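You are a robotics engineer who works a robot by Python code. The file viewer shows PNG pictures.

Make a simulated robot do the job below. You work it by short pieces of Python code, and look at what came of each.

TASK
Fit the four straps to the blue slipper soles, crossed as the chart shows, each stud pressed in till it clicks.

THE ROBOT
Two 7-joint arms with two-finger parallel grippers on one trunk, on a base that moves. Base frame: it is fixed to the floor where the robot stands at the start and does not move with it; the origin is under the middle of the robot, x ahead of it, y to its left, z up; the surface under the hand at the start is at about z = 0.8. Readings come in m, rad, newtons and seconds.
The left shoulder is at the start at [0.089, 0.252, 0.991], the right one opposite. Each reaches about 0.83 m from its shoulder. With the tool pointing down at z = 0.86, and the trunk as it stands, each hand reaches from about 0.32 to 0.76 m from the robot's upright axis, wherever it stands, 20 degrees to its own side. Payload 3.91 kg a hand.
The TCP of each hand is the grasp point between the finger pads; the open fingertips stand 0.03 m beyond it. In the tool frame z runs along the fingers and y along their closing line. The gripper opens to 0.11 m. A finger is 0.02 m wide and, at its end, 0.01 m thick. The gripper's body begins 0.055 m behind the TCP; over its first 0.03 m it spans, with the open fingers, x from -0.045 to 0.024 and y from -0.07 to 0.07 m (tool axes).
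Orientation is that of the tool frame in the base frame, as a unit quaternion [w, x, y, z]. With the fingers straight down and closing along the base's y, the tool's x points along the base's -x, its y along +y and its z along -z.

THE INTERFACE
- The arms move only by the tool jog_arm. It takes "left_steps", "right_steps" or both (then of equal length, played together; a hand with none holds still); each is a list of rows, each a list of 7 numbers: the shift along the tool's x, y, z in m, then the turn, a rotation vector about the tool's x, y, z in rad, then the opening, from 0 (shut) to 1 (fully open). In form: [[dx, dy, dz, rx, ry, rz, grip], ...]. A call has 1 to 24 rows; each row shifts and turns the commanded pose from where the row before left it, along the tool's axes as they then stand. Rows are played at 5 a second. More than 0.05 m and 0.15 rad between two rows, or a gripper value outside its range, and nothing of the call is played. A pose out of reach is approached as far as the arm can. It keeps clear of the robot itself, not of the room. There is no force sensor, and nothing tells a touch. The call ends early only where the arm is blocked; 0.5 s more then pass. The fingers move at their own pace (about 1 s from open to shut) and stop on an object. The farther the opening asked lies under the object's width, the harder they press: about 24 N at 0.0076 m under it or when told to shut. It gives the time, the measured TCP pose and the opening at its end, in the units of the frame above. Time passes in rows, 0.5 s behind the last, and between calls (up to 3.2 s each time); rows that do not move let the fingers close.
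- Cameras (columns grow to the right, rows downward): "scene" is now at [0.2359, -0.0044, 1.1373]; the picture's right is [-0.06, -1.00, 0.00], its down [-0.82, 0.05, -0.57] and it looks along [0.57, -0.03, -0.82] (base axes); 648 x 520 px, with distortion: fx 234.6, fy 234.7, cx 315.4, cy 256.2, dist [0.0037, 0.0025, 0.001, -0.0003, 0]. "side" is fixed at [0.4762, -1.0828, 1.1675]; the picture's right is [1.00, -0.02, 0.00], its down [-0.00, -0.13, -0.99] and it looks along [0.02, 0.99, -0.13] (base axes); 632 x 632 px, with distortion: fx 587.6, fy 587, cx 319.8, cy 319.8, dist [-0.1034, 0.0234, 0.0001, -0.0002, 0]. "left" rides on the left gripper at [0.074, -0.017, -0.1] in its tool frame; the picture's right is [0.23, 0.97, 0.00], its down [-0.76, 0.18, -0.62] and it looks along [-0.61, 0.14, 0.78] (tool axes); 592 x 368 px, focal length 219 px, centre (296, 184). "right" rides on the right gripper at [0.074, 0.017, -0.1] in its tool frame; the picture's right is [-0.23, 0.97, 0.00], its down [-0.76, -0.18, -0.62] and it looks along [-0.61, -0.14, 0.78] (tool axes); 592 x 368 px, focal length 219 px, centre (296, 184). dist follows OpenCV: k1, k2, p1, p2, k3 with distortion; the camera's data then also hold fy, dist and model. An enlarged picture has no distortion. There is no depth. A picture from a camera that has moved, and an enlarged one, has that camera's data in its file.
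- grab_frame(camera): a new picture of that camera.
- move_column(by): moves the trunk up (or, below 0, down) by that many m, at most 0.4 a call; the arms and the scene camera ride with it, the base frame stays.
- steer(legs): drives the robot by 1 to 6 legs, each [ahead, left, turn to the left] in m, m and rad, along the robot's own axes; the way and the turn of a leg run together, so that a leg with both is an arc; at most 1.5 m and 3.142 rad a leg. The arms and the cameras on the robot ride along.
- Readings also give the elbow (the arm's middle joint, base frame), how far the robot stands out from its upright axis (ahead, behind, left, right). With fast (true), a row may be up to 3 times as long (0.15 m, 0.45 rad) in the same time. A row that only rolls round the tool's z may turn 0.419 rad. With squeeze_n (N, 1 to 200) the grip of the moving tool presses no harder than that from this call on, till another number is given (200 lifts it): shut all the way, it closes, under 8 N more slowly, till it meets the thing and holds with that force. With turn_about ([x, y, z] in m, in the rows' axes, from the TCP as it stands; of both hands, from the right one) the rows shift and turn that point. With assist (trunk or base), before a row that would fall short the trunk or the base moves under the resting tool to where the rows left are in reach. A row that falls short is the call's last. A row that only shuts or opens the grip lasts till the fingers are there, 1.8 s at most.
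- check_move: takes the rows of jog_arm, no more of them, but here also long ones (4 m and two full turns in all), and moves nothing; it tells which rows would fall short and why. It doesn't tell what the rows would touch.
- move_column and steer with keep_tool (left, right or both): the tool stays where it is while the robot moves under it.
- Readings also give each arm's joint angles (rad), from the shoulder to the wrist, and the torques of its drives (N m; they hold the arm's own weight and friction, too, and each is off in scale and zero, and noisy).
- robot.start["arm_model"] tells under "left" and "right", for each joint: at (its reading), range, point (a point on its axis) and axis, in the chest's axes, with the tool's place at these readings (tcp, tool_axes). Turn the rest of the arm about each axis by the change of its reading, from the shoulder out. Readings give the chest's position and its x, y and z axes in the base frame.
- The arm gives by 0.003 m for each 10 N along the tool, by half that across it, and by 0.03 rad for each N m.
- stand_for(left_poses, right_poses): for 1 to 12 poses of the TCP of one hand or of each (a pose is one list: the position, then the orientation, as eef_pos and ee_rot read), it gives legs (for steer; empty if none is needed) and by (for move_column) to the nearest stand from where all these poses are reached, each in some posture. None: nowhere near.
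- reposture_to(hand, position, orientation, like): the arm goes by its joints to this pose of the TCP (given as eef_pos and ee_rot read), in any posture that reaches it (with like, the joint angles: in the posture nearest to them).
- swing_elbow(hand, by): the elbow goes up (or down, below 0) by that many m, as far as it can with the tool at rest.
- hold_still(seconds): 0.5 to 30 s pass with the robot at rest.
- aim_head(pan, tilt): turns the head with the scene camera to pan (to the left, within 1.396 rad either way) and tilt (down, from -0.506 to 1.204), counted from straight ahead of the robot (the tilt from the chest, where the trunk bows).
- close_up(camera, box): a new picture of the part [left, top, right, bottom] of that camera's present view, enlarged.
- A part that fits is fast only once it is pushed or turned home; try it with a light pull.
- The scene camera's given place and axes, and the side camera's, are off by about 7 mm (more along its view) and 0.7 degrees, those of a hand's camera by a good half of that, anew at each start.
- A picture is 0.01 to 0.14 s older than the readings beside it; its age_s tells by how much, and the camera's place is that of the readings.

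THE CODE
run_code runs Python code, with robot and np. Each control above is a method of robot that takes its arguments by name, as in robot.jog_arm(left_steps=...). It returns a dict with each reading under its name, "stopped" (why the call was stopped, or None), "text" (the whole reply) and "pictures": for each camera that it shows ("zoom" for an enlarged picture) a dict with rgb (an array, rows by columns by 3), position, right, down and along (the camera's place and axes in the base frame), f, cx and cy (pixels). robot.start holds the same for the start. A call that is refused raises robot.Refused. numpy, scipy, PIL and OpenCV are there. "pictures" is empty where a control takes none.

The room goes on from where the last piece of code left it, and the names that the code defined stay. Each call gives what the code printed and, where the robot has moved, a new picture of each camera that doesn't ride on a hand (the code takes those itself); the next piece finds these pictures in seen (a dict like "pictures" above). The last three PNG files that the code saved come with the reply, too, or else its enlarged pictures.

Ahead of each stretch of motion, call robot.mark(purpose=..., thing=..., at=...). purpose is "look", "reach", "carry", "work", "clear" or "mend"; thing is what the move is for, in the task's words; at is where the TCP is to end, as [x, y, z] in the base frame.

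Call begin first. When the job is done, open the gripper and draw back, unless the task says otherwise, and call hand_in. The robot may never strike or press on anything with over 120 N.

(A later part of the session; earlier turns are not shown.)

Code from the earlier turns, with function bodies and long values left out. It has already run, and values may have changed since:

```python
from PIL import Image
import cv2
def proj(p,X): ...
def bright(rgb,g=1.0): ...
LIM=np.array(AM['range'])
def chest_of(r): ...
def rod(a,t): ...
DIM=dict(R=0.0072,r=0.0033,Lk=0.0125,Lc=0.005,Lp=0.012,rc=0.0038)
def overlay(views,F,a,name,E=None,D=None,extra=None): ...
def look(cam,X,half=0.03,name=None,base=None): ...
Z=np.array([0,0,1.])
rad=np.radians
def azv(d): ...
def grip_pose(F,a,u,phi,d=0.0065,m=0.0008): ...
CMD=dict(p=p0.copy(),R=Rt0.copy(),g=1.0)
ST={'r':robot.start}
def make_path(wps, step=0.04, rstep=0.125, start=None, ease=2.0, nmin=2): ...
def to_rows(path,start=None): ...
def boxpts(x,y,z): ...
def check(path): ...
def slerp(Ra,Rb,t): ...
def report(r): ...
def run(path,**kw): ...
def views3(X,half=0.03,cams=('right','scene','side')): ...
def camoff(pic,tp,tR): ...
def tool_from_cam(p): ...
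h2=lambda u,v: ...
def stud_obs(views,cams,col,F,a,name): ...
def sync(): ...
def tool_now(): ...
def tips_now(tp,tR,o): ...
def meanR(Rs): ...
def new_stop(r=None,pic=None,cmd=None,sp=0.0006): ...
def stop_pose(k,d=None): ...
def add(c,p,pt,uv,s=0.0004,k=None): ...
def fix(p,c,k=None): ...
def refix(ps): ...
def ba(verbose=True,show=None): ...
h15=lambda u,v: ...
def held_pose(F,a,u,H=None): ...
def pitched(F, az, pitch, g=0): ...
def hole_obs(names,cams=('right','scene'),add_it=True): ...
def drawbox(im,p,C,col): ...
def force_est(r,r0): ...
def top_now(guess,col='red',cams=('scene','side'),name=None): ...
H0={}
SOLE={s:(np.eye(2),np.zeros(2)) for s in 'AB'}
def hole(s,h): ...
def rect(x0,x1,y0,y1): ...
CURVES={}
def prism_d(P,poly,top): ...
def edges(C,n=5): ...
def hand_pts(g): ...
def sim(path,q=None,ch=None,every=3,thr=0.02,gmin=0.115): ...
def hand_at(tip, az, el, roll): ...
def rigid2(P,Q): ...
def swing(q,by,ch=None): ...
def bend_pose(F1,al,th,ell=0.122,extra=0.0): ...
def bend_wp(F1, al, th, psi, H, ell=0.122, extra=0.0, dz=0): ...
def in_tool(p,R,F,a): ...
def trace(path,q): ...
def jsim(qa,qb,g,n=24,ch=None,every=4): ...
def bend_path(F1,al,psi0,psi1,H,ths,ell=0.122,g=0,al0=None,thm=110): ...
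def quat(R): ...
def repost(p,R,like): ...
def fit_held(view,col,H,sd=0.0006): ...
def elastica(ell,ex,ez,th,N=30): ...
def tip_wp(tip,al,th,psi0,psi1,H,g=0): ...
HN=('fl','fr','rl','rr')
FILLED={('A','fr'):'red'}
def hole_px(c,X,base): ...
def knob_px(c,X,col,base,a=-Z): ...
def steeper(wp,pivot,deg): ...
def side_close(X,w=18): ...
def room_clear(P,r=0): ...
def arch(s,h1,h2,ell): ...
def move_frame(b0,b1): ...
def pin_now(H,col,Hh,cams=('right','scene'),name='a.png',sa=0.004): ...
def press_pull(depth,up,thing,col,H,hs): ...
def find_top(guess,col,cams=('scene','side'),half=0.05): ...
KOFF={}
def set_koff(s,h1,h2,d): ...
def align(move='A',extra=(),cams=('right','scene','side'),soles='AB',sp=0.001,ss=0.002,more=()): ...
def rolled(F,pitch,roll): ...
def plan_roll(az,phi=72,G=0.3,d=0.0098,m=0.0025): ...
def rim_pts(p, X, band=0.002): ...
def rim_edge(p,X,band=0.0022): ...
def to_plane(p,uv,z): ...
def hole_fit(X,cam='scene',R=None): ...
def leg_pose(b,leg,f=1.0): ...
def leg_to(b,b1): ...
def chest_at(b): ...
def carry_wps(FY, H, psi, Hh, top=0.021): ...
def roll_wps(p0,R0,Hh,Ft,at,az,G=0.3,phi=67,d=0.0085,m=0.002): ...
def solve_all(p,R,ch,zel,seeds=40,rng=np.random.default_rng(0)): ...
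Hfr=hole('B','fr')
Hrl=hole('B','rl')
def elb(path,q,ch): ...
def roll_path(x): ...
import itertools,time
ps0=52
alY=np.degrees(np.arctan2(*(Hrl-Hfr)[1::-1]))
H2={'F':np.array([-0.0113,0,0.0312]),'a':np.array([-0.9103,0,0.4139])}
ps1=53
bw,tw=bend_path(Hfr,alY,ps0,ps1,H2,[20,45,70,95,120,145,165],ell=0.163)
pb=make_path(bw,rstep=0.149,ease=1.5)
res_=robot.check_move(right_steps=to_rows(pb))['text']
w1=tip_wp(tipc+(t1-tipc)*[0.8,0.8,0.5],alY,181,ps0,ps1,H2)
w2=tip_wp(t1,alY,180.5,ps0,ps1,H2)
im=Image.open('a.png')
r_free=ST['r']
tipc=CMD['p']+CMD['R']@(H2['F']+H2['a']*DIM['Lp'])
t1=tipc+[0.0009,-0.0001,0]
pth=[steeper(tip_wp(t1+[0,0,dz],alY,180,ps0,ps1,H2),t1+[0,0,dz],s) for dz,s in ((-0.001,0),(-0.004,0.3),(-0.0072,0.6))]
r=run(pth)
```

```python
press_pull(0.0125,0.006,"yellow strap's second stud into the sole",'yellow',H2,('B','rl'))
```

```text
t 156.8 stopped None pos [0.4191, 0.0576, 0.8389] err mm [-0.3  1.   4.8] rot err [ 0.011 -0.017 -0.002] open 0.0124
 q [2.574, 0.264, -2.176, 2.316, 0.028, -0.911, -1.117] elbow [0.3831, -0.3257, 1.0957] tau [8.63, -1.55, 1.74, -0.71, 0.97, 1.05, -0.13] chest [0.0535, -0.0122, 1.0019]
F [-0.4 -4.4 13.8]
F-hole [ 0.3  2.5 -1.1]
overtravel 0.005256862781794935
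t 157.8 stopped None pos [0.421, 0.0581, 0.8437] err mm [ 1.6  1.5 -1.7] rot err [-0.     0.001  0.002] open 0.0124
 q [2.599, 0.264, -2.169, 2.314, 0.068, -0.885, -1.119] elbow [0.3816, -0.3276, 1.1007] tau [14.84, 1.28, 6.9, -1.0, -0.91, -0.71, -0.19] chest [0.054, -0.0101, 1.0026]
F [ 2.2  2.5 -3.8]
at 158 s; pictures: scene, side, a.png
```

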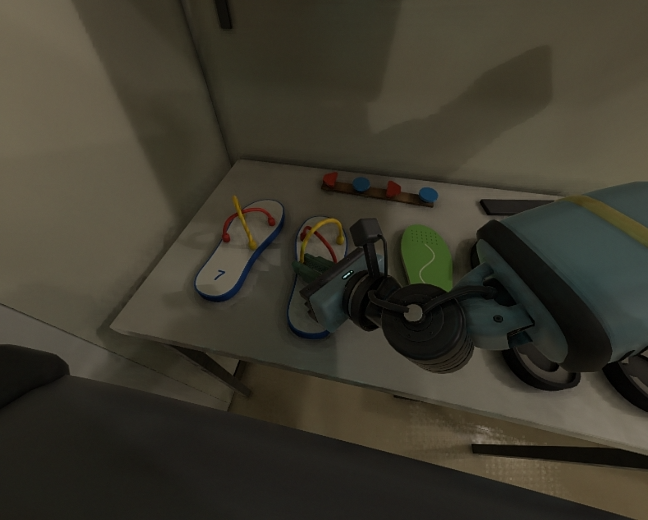

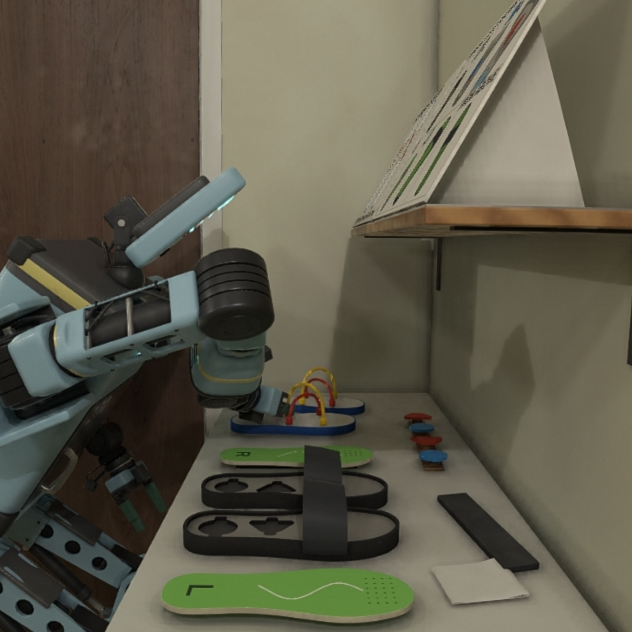

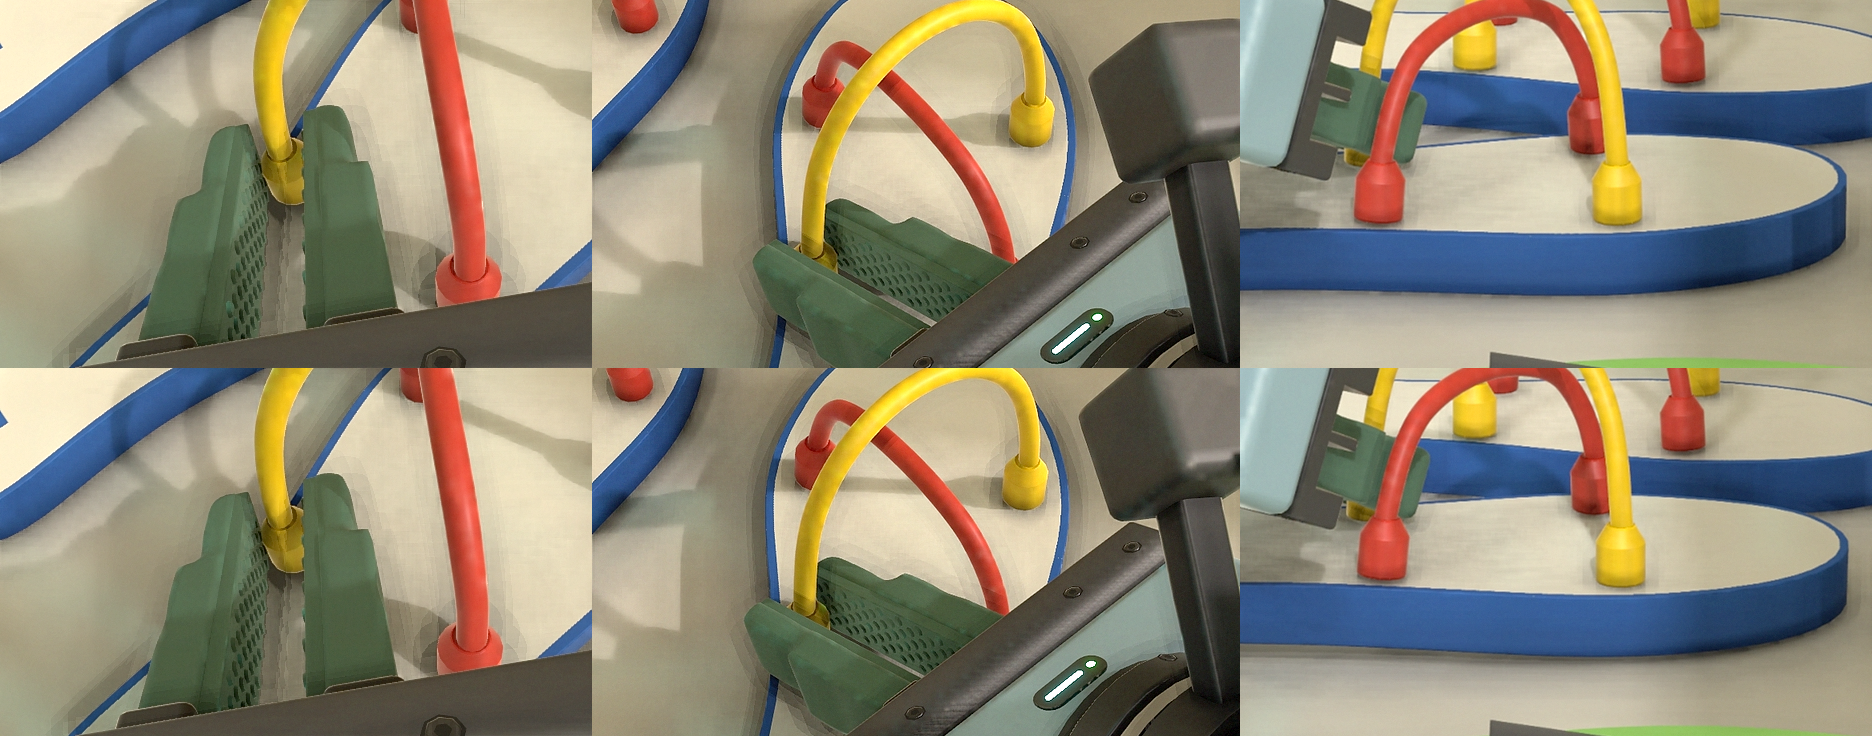

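```python
FILLED[('B','rl')]='yellow'; CURVES['yelB']=arch('B','fr','rl',0.163)
p0=CMD['p']+[0,0,-0.0042]; R0=CMD['R']; z0=R0[:,2]
w=[(p0-0.03*z0+[0,0,0.003],R0,0.24),hand_at([0.405,0.012,0.895],53,36,0)+(0.3,),hand_at([0.43,-0.07,0.945],53,52,0)+(1.0,)]
pf=make_path(w,start=(p0,R0,0.24),rstep=0.12,step=0.03,ease=1.5); print(len(pf),[round(x[2],2) for x in pf])
sim([(p0,R0,0.24)]+pf,every=2,thr=0.03)
for i in range(4): sim([pf[i]],every=0,thr=0.03)
check([(p0,R0,0.24)]+pf)
```

```text
9 [0.24, 0.24, 0.25, 0.28, 0.33, 0.47, 0.68, 0.92, 1.0]
0 [0.419 0.057 0.841] [ 2.59  0.27 -2.17  2.32  0.06 -0.89 -1.12] el [ 0.38 -0.33  1.1 ] wr [ 0.32 -0.08  0.92] 
2 [0.402 0.032 0.86 ] [ 2.66  0.34 -2.18  2.43  0.08 -0.91 -1.12] el [ 0.37 -0.35  1.12] wr [ 0.3  -0.11  0.94] 
4 [0.391 0.002 0.902] [ 2.95  0.4  -2.2   2.49  0.4  -0.68 -1.18] el [ 0.31 -0.37  1.19] wr [ 0.3  -0.12  1.01] 
6 [ 0.395 -0.036  0.938] [ 2.95  0.63 -2.02  2.44  1.15 -0.64 -1.91] el [ 0.29 -0.44  1.18] wr [ 0.31 -0.15  1.07] 
8 [ 0.415 -0.078  0.965] [ 2.95  0.76 -1.93  2.32  1.65 -0.79 -2.43] el [ 0.27 -0.47  1.16] wr [ 0.34 -0.17  1.11] 
9 [ 0.419 -0.085  0.969] [ 2.96  0.77 -1.93  2.3   1.71 -0.81 -2.5 ] el [ 0.27 -0.47  1.16] wr [ 0.35 -0.18  1.12] 
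{('finger', 'table'): (0.019, 0), ('finger', 'soleB'): (0.002, 0), ('finger', 'redB'): (0.006, 0), ('finger', 'yelB'): (0.007, 1), ('body', 'table'): (0.025, 0), ('body', 'soleB'): (0.008, 0)}
{('finger', 'table'): (0.023, 0), ('finger', 'soleB'): (0.005, 0), ('finger', 'redB'): (0.008, 0), ('finger', 'yelB'): (0.007, 0), ('body', 'table'): (0.029, 0), ('body', 'soleB'): (0.012, 0)}
{('finger', 'soleB'): (0.02, 0), ('finger', 'redB'): (0.01, 0), ('finger', 'yelB'): (0.018, 0)}
{('finger', 'redB'): (0.013, 0)}
{}
every row is in reach
at 158 s; pictures: scene, side
```

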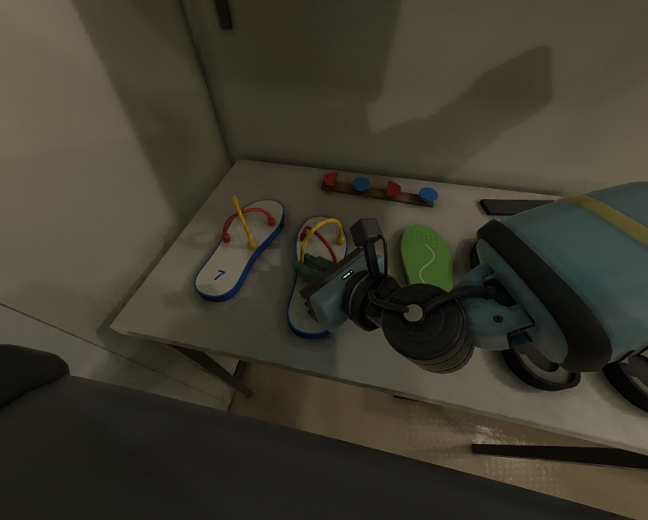

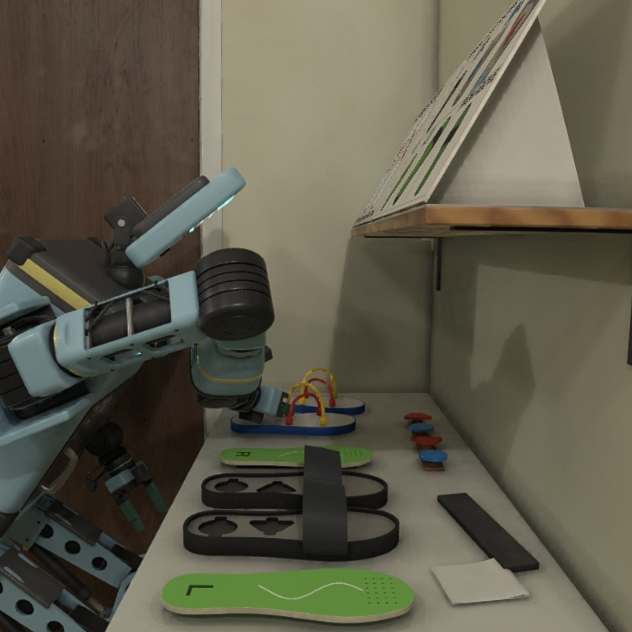

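```python
w=[(p0-0.03*z0+[0,0,0.004],R0,0.24),hand_at([0.408,0.016,0.895],60,31,0)+(0.3,),hand_at([0.45,-0.07,0.945],76,36,0)+(1.0,)]
pf=make_path(w,start=(p0,R0,0.24),rstep=0.12,step=0.03,ease=1.5); q_=sim([(p0,R0,0.24)]+pf,every=2,thr=0.03)
res_=robot.check_move(right_steps=to_rows([(p0,R0,0.24)]+pf))['text']; print(res_)
if res_.startswith('every row'):
    robot.mark(purpose="clear",thing="yellow strap",at=[float(x) for x in pf[-1][0]])
    r=run([(p0,R0,0),(p0,R0,0.24)]+pf)
    k=new_stop(); tp,tR=align('B',cams=('scene','side'))
    cA=np.mean([hole('A',h) for h in HN],0); cB=np.mean([hole('B',h) for h in HN],0)
    Image.fromarray(np.hstack([bright(look('scene',c+[0,0,0.02],0.075)['rgb']) for c in (cA,cB)])).save('a.png')
    Image.fromarray(np.hstack([bright(side_close(c+[0,0,0.03],40)['rgb']) for c in (cA,cB)])).save('b.png')
```

```text
0 [0.419 0.057 0.841] [ 2.59  0.27 -2.17  2.32  0.06 -0.89 -1.12] el [ 0.38 -0.33  1.1 ] wr [ 0.32 -0.08  0.92] 
2 [0.402 0.031 0.862] [ 2.66  0.34 -2.18  2.43  0.08 -0.9  -1.12] el [ 0.37 -0.35  1.12] wr [ 0.3  -0.11  0.94] 
4 [ 0.395 -0.002  0.906] [ 2.93  0.49 -2.23  2.47  0.25 -0.55 -1.21] el [ 0.31 -0.4   1.18] wr [ 0.31 -0.14  1.  ] 
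6 [ 0.407 -0.045  0.94 ] [ 2.95  0.74 -2.17  2.4   1.13 -0.3  -2.23] el [ 0.27 -0.47  1.16] wr [ 0.35 -0.19  1.05] 
8 [ 0.438 -0.087  0.96 ] [ 2.05  0.89 -1.1   2.28  1.57 -0.97 -2.95] el [ 0.3  -0.5   0.97] wr [ 0.38 -0.23  1.07] ERR 0.017
9 [ 0.444 -0.094  0.963] [ 1.89  0.88 -0.9   2.27  1.54 -1.08 -2.95] el [ 0.3  -0.5   0.94] wr [ 0.39 -0.24  1.07] ERR 0.030
{('finger', 'table'): (0.019, 0), ('finger', 'soleB'): (0.002, 0), ('finger', 'redB'): (0.006, 0), ('finger', 'yelB'): (0.007, 1), ('body', 'table'): (0.025, 0), ('body', 'soleB'): (0.008, 0)}
right hand would fall short: row 9 (row 9: joint 7 at its end (1 is at the shoulder); short by 0.016 m and 0.035 rad; another posture of the arm reaches the last pose; with assist the robot looks for a place from which the rows are in reach)
at 158 s; pictures: scene, side
```

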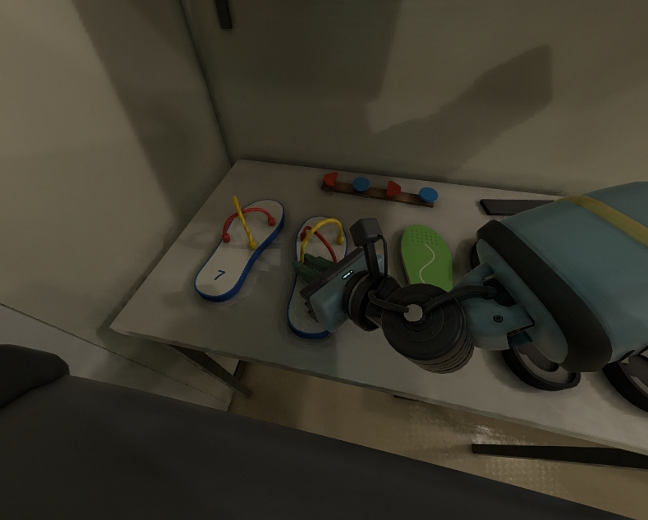

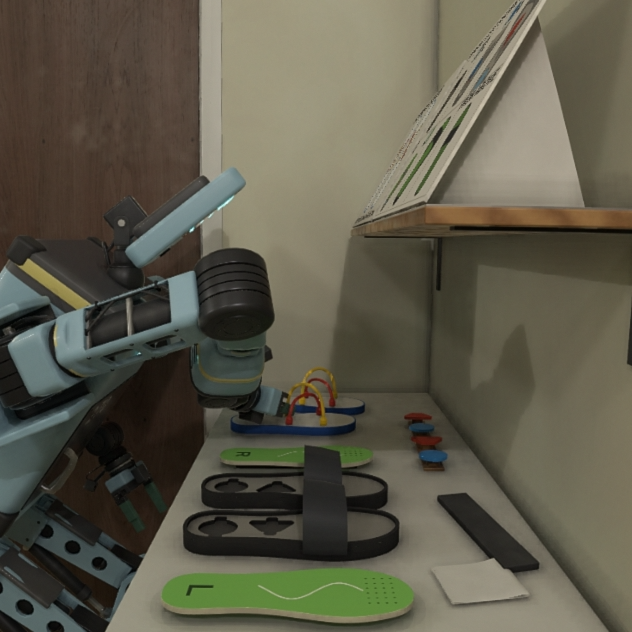

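```python
w=[(p0-0.028*z0+[0,0,0.006],R0,0.24),hand_at([0.418,0.02,0.895],53,25,0)+(0.28,),hand_at([0.485,-0.075,0.94],50,26,0)+(1.0,)]
pf=make_path(w,start=(p0,R0,0.24),rstep=0.12,step=0.03,ease=1.5); q_=sim([(p0,R0,0.24)]+pf,every=2,thr=0.03)
res_=robot.check_move(right_steps=to_rows([(p0,R0,0.24)]+pf))['text']; print(res_)
# dense check between rows
dn=[(pa_[0]+(pb_[0]-pa_[0])*f,slerp(pa_[1],pb_[1],f),pa_[2]+(pb_[2]-pa_[2])*f) for pa_,pb_ in zip([(p0,R0,0.24)]+pf[:-1],pf) for f in (0.33,0.66,1)]
cl=min(np.linalg.norm(np.vstack([p+v@R.T for v in hand_pts(g).values()])[:,None]-CURVES[n][0][None],axis=2).min()-0.005 for p,R,g in dn for n in ('redB','yelB')); print('strap clearance',round(cl,4))
if res_.startswith('every row') and cl>0.003:
    robot.mark(purpose="clear",thing="yellow strap",at=[float(x) for x in pf[-1][0]])
    r=run([(p0,R0,0),(p0,R0,0.24)]+pf)
    k=new_stop(); tp,tR=align('B',cams=('scene','side'))
    cA=np.mean([hole('A',h) for h in HN],0); cB=np.mean([hole('B',h) for h in HN],0)
    Image.fromarray(np.hstack([bright(look('scene',c+[0,0,0.02],0.075)['rgb']) for c in (cA,cB)])).save('a.png')
    Image.fromarray(np.hstack([bright(side_close(c+[0,0,0.03],40)['rgb']) for c in (cA,cB)])).save('b.png')
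```

```text
0 [0.419 0.057 0.841] [ 2.59  0.27 -2.17  2.32  0.06 -0.89 -1.12] el [ 0.38 -0.33  1.1 ] wr [ 0.32 -0.08  0.92] 
2 [0.404 0.032 0.864] [ 2.67  0.35 -2.17  2.43  0.09 -0.89 -1.12] el [ 0.37 -0.35  1.12] wr [ 0.3  -0.11  0.94] 
4 [ 0.402 -0.004  0.909] [ 2.81  0.52 -2.15  2.47  0.24 -0.71 -1.23] el [ 0.33 -0.4   1.15] wr [ 0.31 -0.14  0.99] ERR 0.009
5 [ 0.408 -0.027  0.926] [ 2.85  0.63 -2.15  2.47  0.34 -0.61 -1.36] el [ 0.31 -0.44  1.15] wr [ 0.32 -0.16  1.01] ERR 0.012
6 [ 0.422 -0.048  0.938] [ 2.91  0.71 -2.19  2.5   0.36 -0.59 -1.38] el [ 0.29 -0.46  1.15] wr [ 0.32 -0.18  1.02] 
8 [ 0.461 -0.089  0.952] [ 2.93  0.86 -2.2   2.4   0.6  -0.44 -1.7 ] el [ 0.26 -0.5   1.13] wr [ 0.35 -0.22  1.04] 
9 [ 0.468 -0.096  0.953] [ 2.95  0.87 -2.23  2.38  0.62 -0.41 -1.72] el [ 0.26 -0.5   1.14] wr [ 0.36 -0.23  1.04] 
{('finger', 'table'): (0.019, 0), ('finger', 'soleB'): (0.002, 0), ('finger', 'redB'): (0.006, 0), ('finger', 'yelB'): (0.006, 1), ('body', 'table'): (0.025, 0), ('body', 'soleB'): (0.008, 0)}
right hand would fall short: row 6 (row 6: joint 4 at its end (1 is at the shoulder); short by 0.01 m and 0.0 rad; another posture of the arm reaches the last pose; with assist the robot looks for a place from which the rows are in reach)
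strap clearance 0.0056
at 158 s; pictures: scene, side
```

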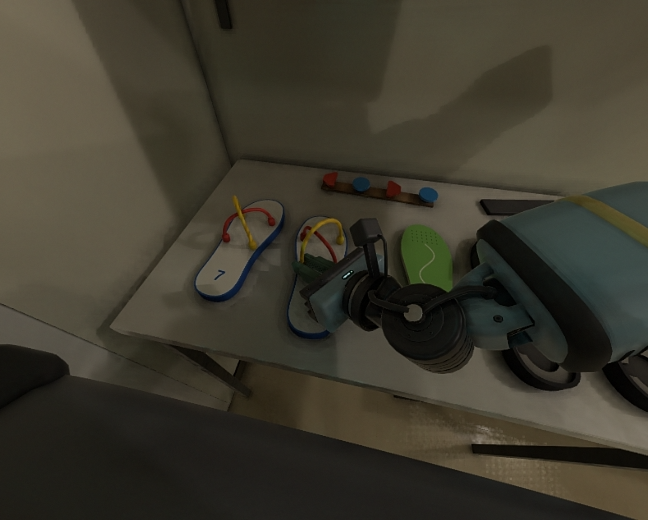

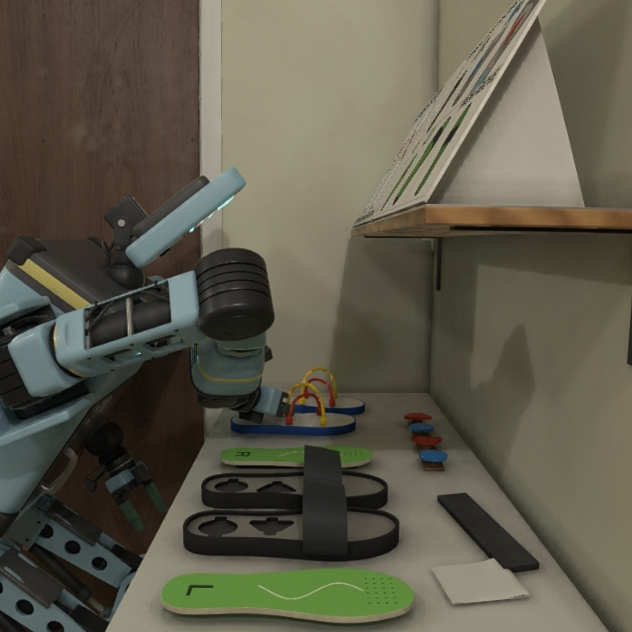

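```python
q0=np.array(ST['r']['right_joint angles']); ch1=chest_of(ST['r']); cand=[]
for az1,el1,az2,el2,ro in itertools.product((57,62),(28,34),(58,66),(34,44),(0,20)):
    w=[(p0-0.028*z0+[0,0,0.006],R0,0.24),hand_at([0.418,0.02,0.893],az1,el1,ro*0.3)+(0.28,),hand_at([0.48,-0.065,0.935],az2,el2,ro)+(1.0,)]
    pf=make_path(w,start=(p0,R0,0.24),rstep=0.12,step=0.03,ease=1.5); E=elb([(p0,R0,0.24)]+pf,q0,ch1)
    mg=np.minimum(E[:,:7]-LIM[:,0],LIM[:,1]-E[:,:7]).min(0); cand.append((round(min(mg[3]*2,mg[0],mg[6]),3),E[:,8].max(),(az1,el1,az2,el2,ro),np.round(mg,2),pf))
cand.sort(key=lambda x:-x[0])
for c in cand[:4]: print(c[:4])
pf=cand[0][4]; q_=sim([(p0,R0,0.24)]+pf,every=2,thr=0.03)
res_=robot.check_move(right_steps=to_rows([(p0,R0,0.24)]+pf))['text']; print(res_)
dn=[(pa_[0]+(pb_[0]-pa_[0])*f,slerp(pa_[1],pb_[1],f),pa_[2]+(pb_[2]-pa_[2])*f) for pa_,pb_ in zip([(p0,R0,0.24)]+pf[:-1],pf) for f in (0.33,0.66,1)]
cl=min(np.linalg.norm(np.vstack([p+v@R.T for v in hand_pts(g).values()])[:,None]-CURVES[n][0][None],axis=2).min()-0.005 for p,R,g in dn for n in ('redB','yelB')); print('strap clearance',round(cl,4))
if res_.startswith('every row') and cl>0.003:
    robot.mark(purpose="clear",thing="yellow strap",at=[float(x) for x in pf[-1][0]])
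    r=run([(p0,R0,0),(p0,R0,0.24)]+pf)
    k=new_stop(); tp,tR=align('B',cams=('scene','side'))
    cA=np.mean([hole('A',h) for h in HN],0); cB=np.mean([hole('B',h) for h in HN],0)
    Image.fromarray(np.hstack([bright(look('scene',c+[0,0,0.02],0.075)['rgb']) for c in (cA,cB)])).save('a.png')
    Image.fromarray(np.hstack([bright(side_close(c+[0,0,0.03],40)['rgb']) for c in (cA,cB)])).save('b.png')
```

```text
(np.float64(0.028), np.float64(6.844561220134483e-05), (57, 34, 66, 44, 20), array([0.03, 0.67, 0.39, 0.07, 0.94, 1.11, 0.28]))
(np.float64(0.022), np.float64(9.100687613820538e-05), (57, 34, 58, 44, 0), array([0.02, 0.67, 0.37, 0.08, 1.16, 1.11, 0.29]))
(np.float64(0.019), np.float64(7.026961001593104e-05), (62, 34, 66, 44, 20), array([0.02, 0.67, 0.37, 0.09, 0.91, 1.11, 0.26]))
(np.float64(0.017), np.float64(3.953885682250659e-05), (57, 28, 66, 34, 20), array([0.02, 0.67, 0.36, 0.05, 1.01, 1.11, 0.28]))
0 [0.419 0.057 0.841] [ 2.59  0.27 -2.17  2.32  0.06 -0.89 -1.12] el [ 0.38 -0.33  1.1 ] wr [ 0.32 -0.08  0.92] 
2 [0.404 0.032 0.864] [ 2.67  0.34 -2.17  2.42  0.09 -0.89 -1.12] el [ 0.37 -0.35  1.12] wr [ 0.3  -0.1   0.94] 
4 [ 0.404 -0.     0.909] [ 2.84  0.53 -2.1   2.43  0.59 -0.6  -1.42] el [ 0.32 -0.41  1.16] wr [ 0.32 -0.13  1.02] 
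6 [ 0.425 -0.041  0.94 ] [ 2.91  0.7  -2.07  2.33  1.32 -0.47 -2.1 ] el [ 0.29 -0.46  1.16] wr [ 0.36 -0.17  1.06] 
8 [ 0.464 -0.079  0.955] [ 2.88  0.79 -2.04  2.16  1.87 -0.55 -2.66] el [ 0.28 -0.48  1.14] wr [ 0.41 -0.2   1.09] 
9 [ 0.471 -0.085  0.956] [ 2.86  0.8  -2.02  2.13  1.92 -0.58 -2.72] el [ 0.28 -0.48  1.13] wr [ 0.42 -0.21  1.09] 
{('finger', 'table'): (0.019, 0), ('finger', 'soleB'): (0.002, 0), ('finger', 'redB'): (0.006, 0), ('finger', 'yelB'): (0.006, 1), ('body', 'table'): (0.025, 0), ('body', 'soleB'): (0.008, 0)}
every row is in reach
strap clearance 0.0047
t 161.2 stopped None pos [0.4714, -0.0864, 0.9586] err mm [ 0.2 -1.7  2.8] rot err [ 0.    -0.001  0.003] open 0.11
 q [2.773, 0.824, -1.925, 2.131, 1.857, -0.641, -2.688] elbow [0.2848, -0.4905, 1.1195] tau [14.16, -3.38, 7.51, -2.88, -0.08, 0.76, -0.1] chest [0.0539, -0.0103, 1.0051]
used (sigmas) [('scene', 'Afr', [0.1, -1.4]), ('scene', 'Arl', [-0.4, -2.0]), ('scene', 'Arr', [-0.1, -1.7]), ('scene', 'Bfr', [0.3, -0.4]), ('scene', 'Brl', [0.1, 0.1]), ('scene', 'Brr', [-0.2, 0.1]), ('side', 'Afr', [1.6, -0.4]), ('side', 'Arl', [1.2, -1.1]), ('side', 'Arr', [1.8, -0.6]), ('side', 'Bfr', [0.2, -0.6]), ('side', 'Brr', [-0.5, 0.1])] []
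stop corr [0. 0. 0. 0. 0. 0.] sole shift [0.5 0.4 0.2] {'B': ([-2.8, 0.7], -0.7)}
at 161 s; pictures: scene, side, a.png, b.png
```

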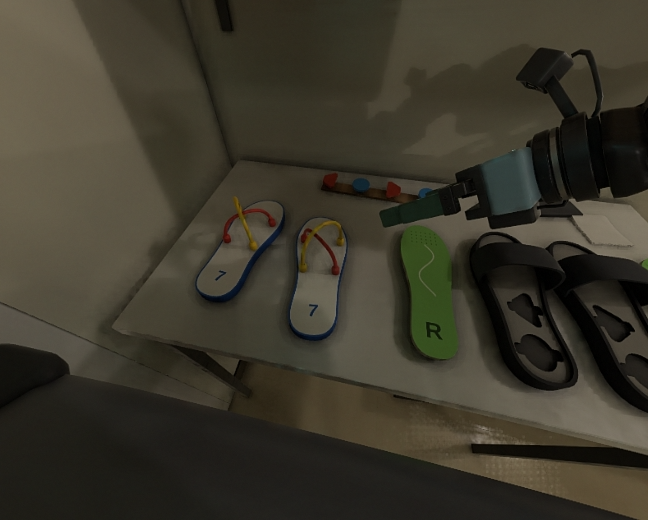

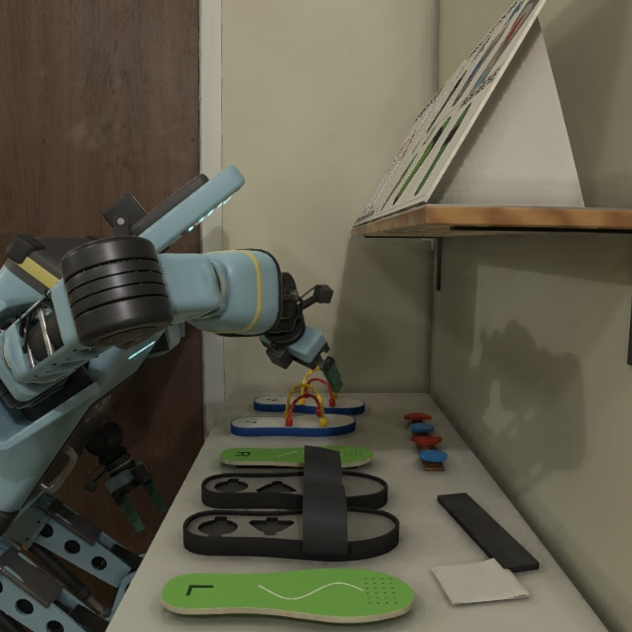

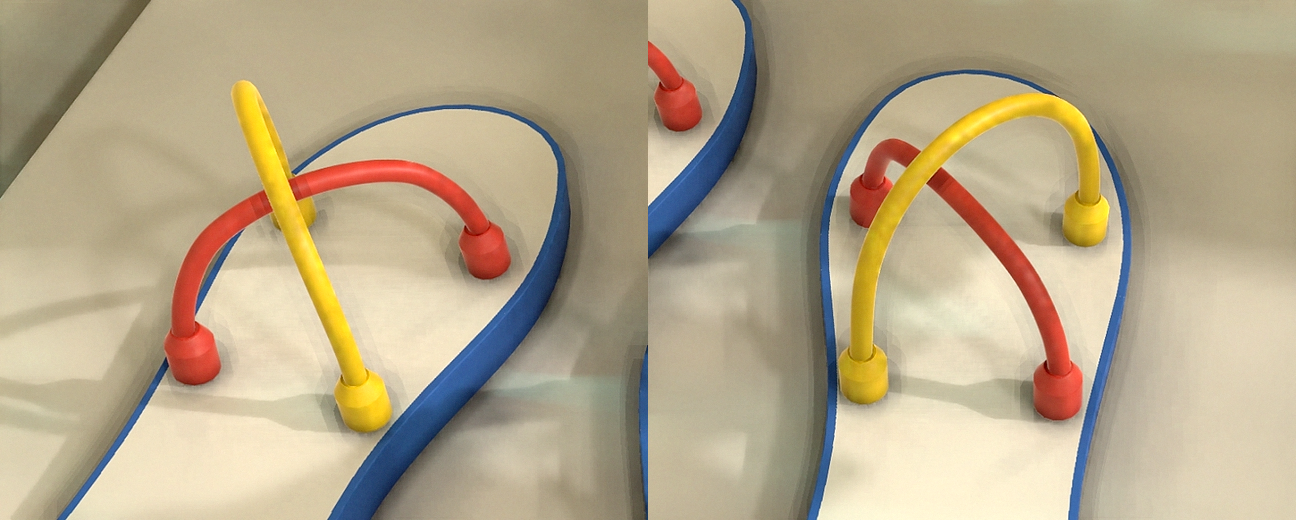

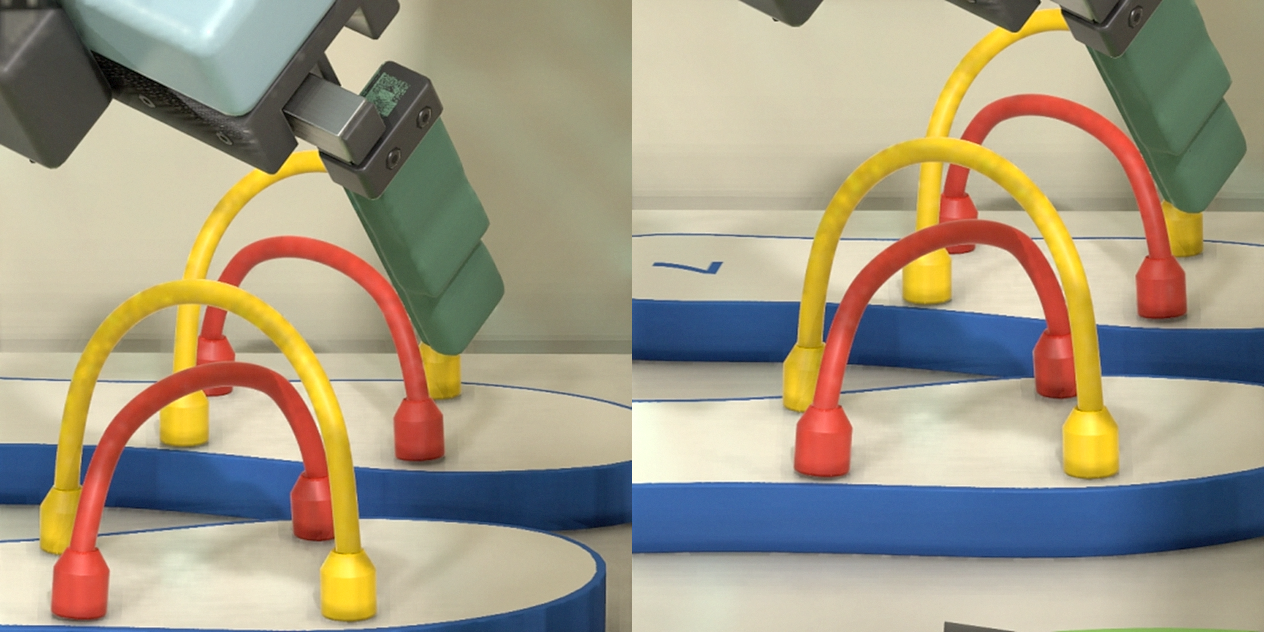

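```python
import os,glob
ims=[]
for s in 'AB':
    row=[]
    for h in HN:
        X=hole(s,h)+[0,0,0.004]; p=side_close(X,14); u,v_=proj(p,X)[0].astype(int); im=bright(p['rgb'])
        row.append(cv2.resize(im[max(v_-110,0):v_+90,max(u-100,0):u+100],(300,300)))
    ims.append(np.hstack(row))
Image.fromarray(np.vstack(ims)).save('a.png')
s0=robot.start['pictures']['side']['rgb']; s1=robot.grab_frame(camera='side')['pictures']['side']['rgb']
Image.fromarray(np.hstack([s0[330:,130:600],s1[330:,130:600]])).resize((1880,604),Image.LANCZOS).save('b.png')
print([f for f in sorted(glob.glob('*.png')) if 'zoom' not in f and not f[0].isdigit()][:60])
```

```text
['a.png', 'b.png', 'c.png', 'c1.png', 'c2.png', 'c3.png', 'z1.png', 'z2.png']
at 161 s; pictures: a.png, b.png
```

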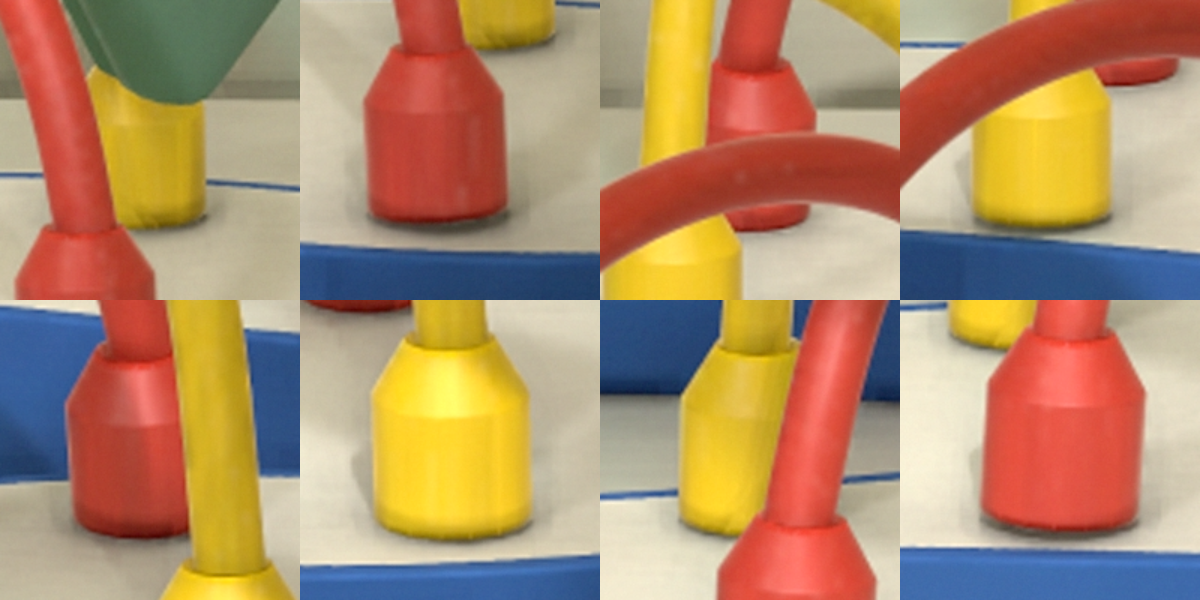

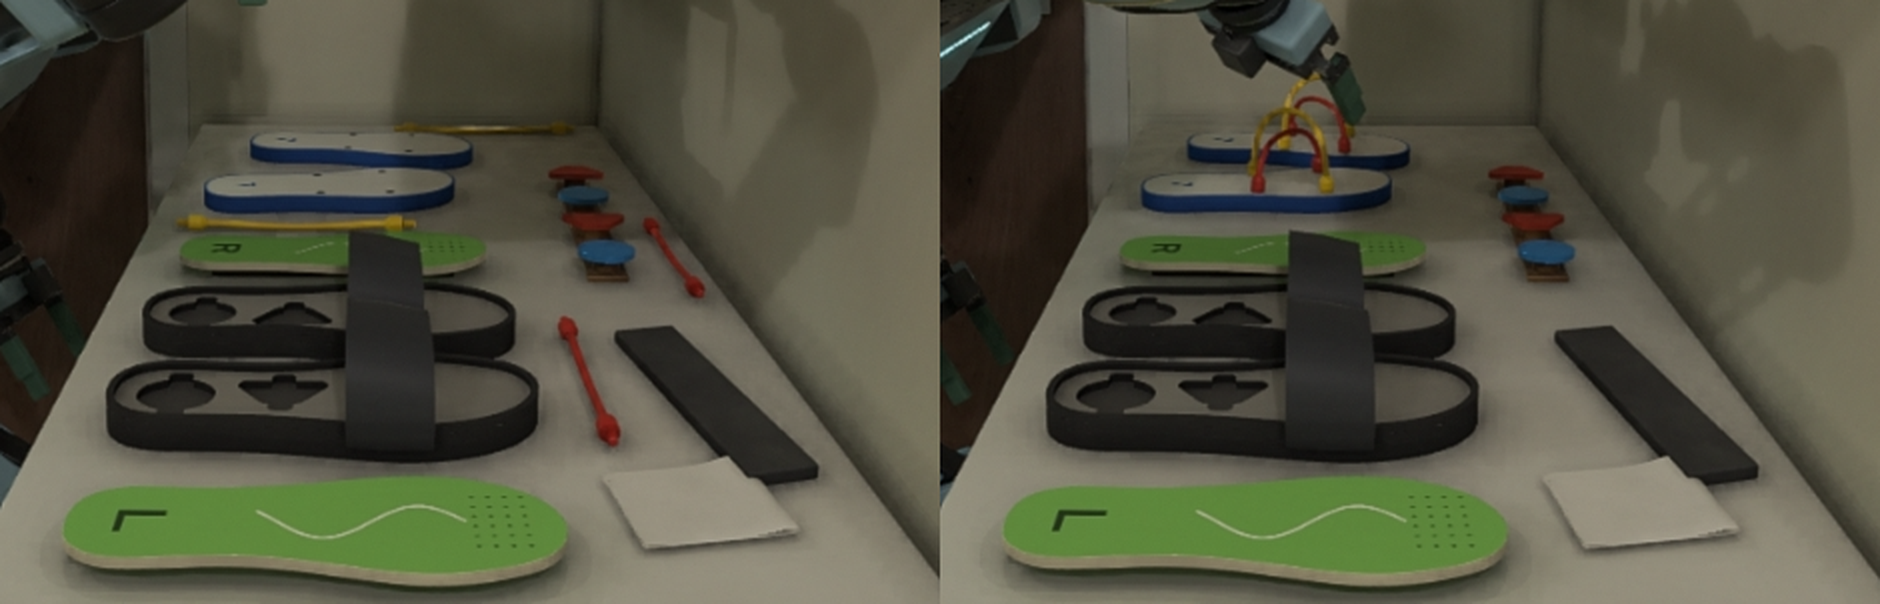

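```python
L=[Image.open(f).convert('RGB') for f in ('c.png','c1.png','c2.png','c3.png','z1.png','z2.png')]
print([i.size for i in L])
L=[i.resize((int(i.width*520/i.height),520)) for i in L]
W=max(sum(i.width for i in L[:3]),sum(i.width for i in L[3:])); o=Image.new('RGB',(W,1040))
for r_,row in enumerate((L[:3],L[3:])):
    x=0
    for i in row: o.paste(i,(x,520*r_)); x+=i.width
o.save('d.png')
```

```text
[(632, 632), (648, 520), (648, 520), (648, 520), (648, 520), (648, 520)]
at 161 s; pictures: d.png
```

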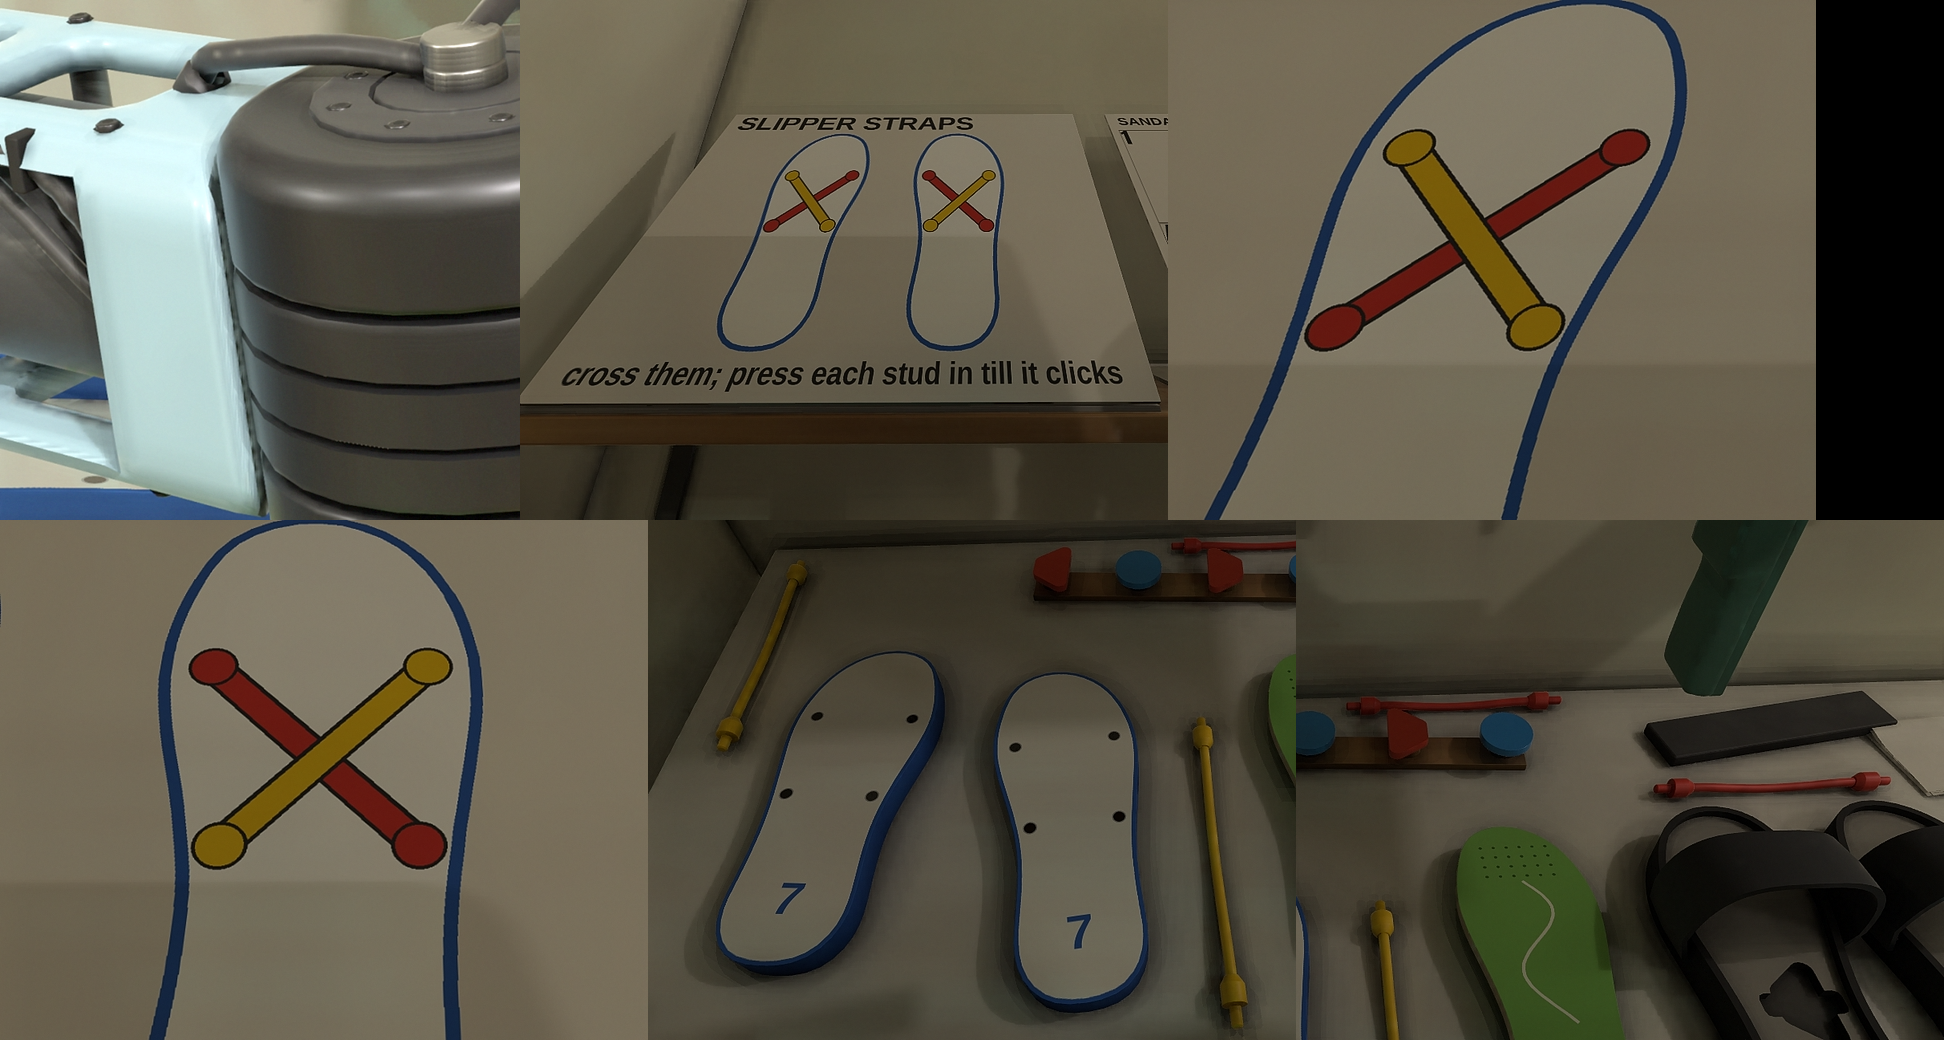

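Request:
hand_in()

```text
Handed in.
```

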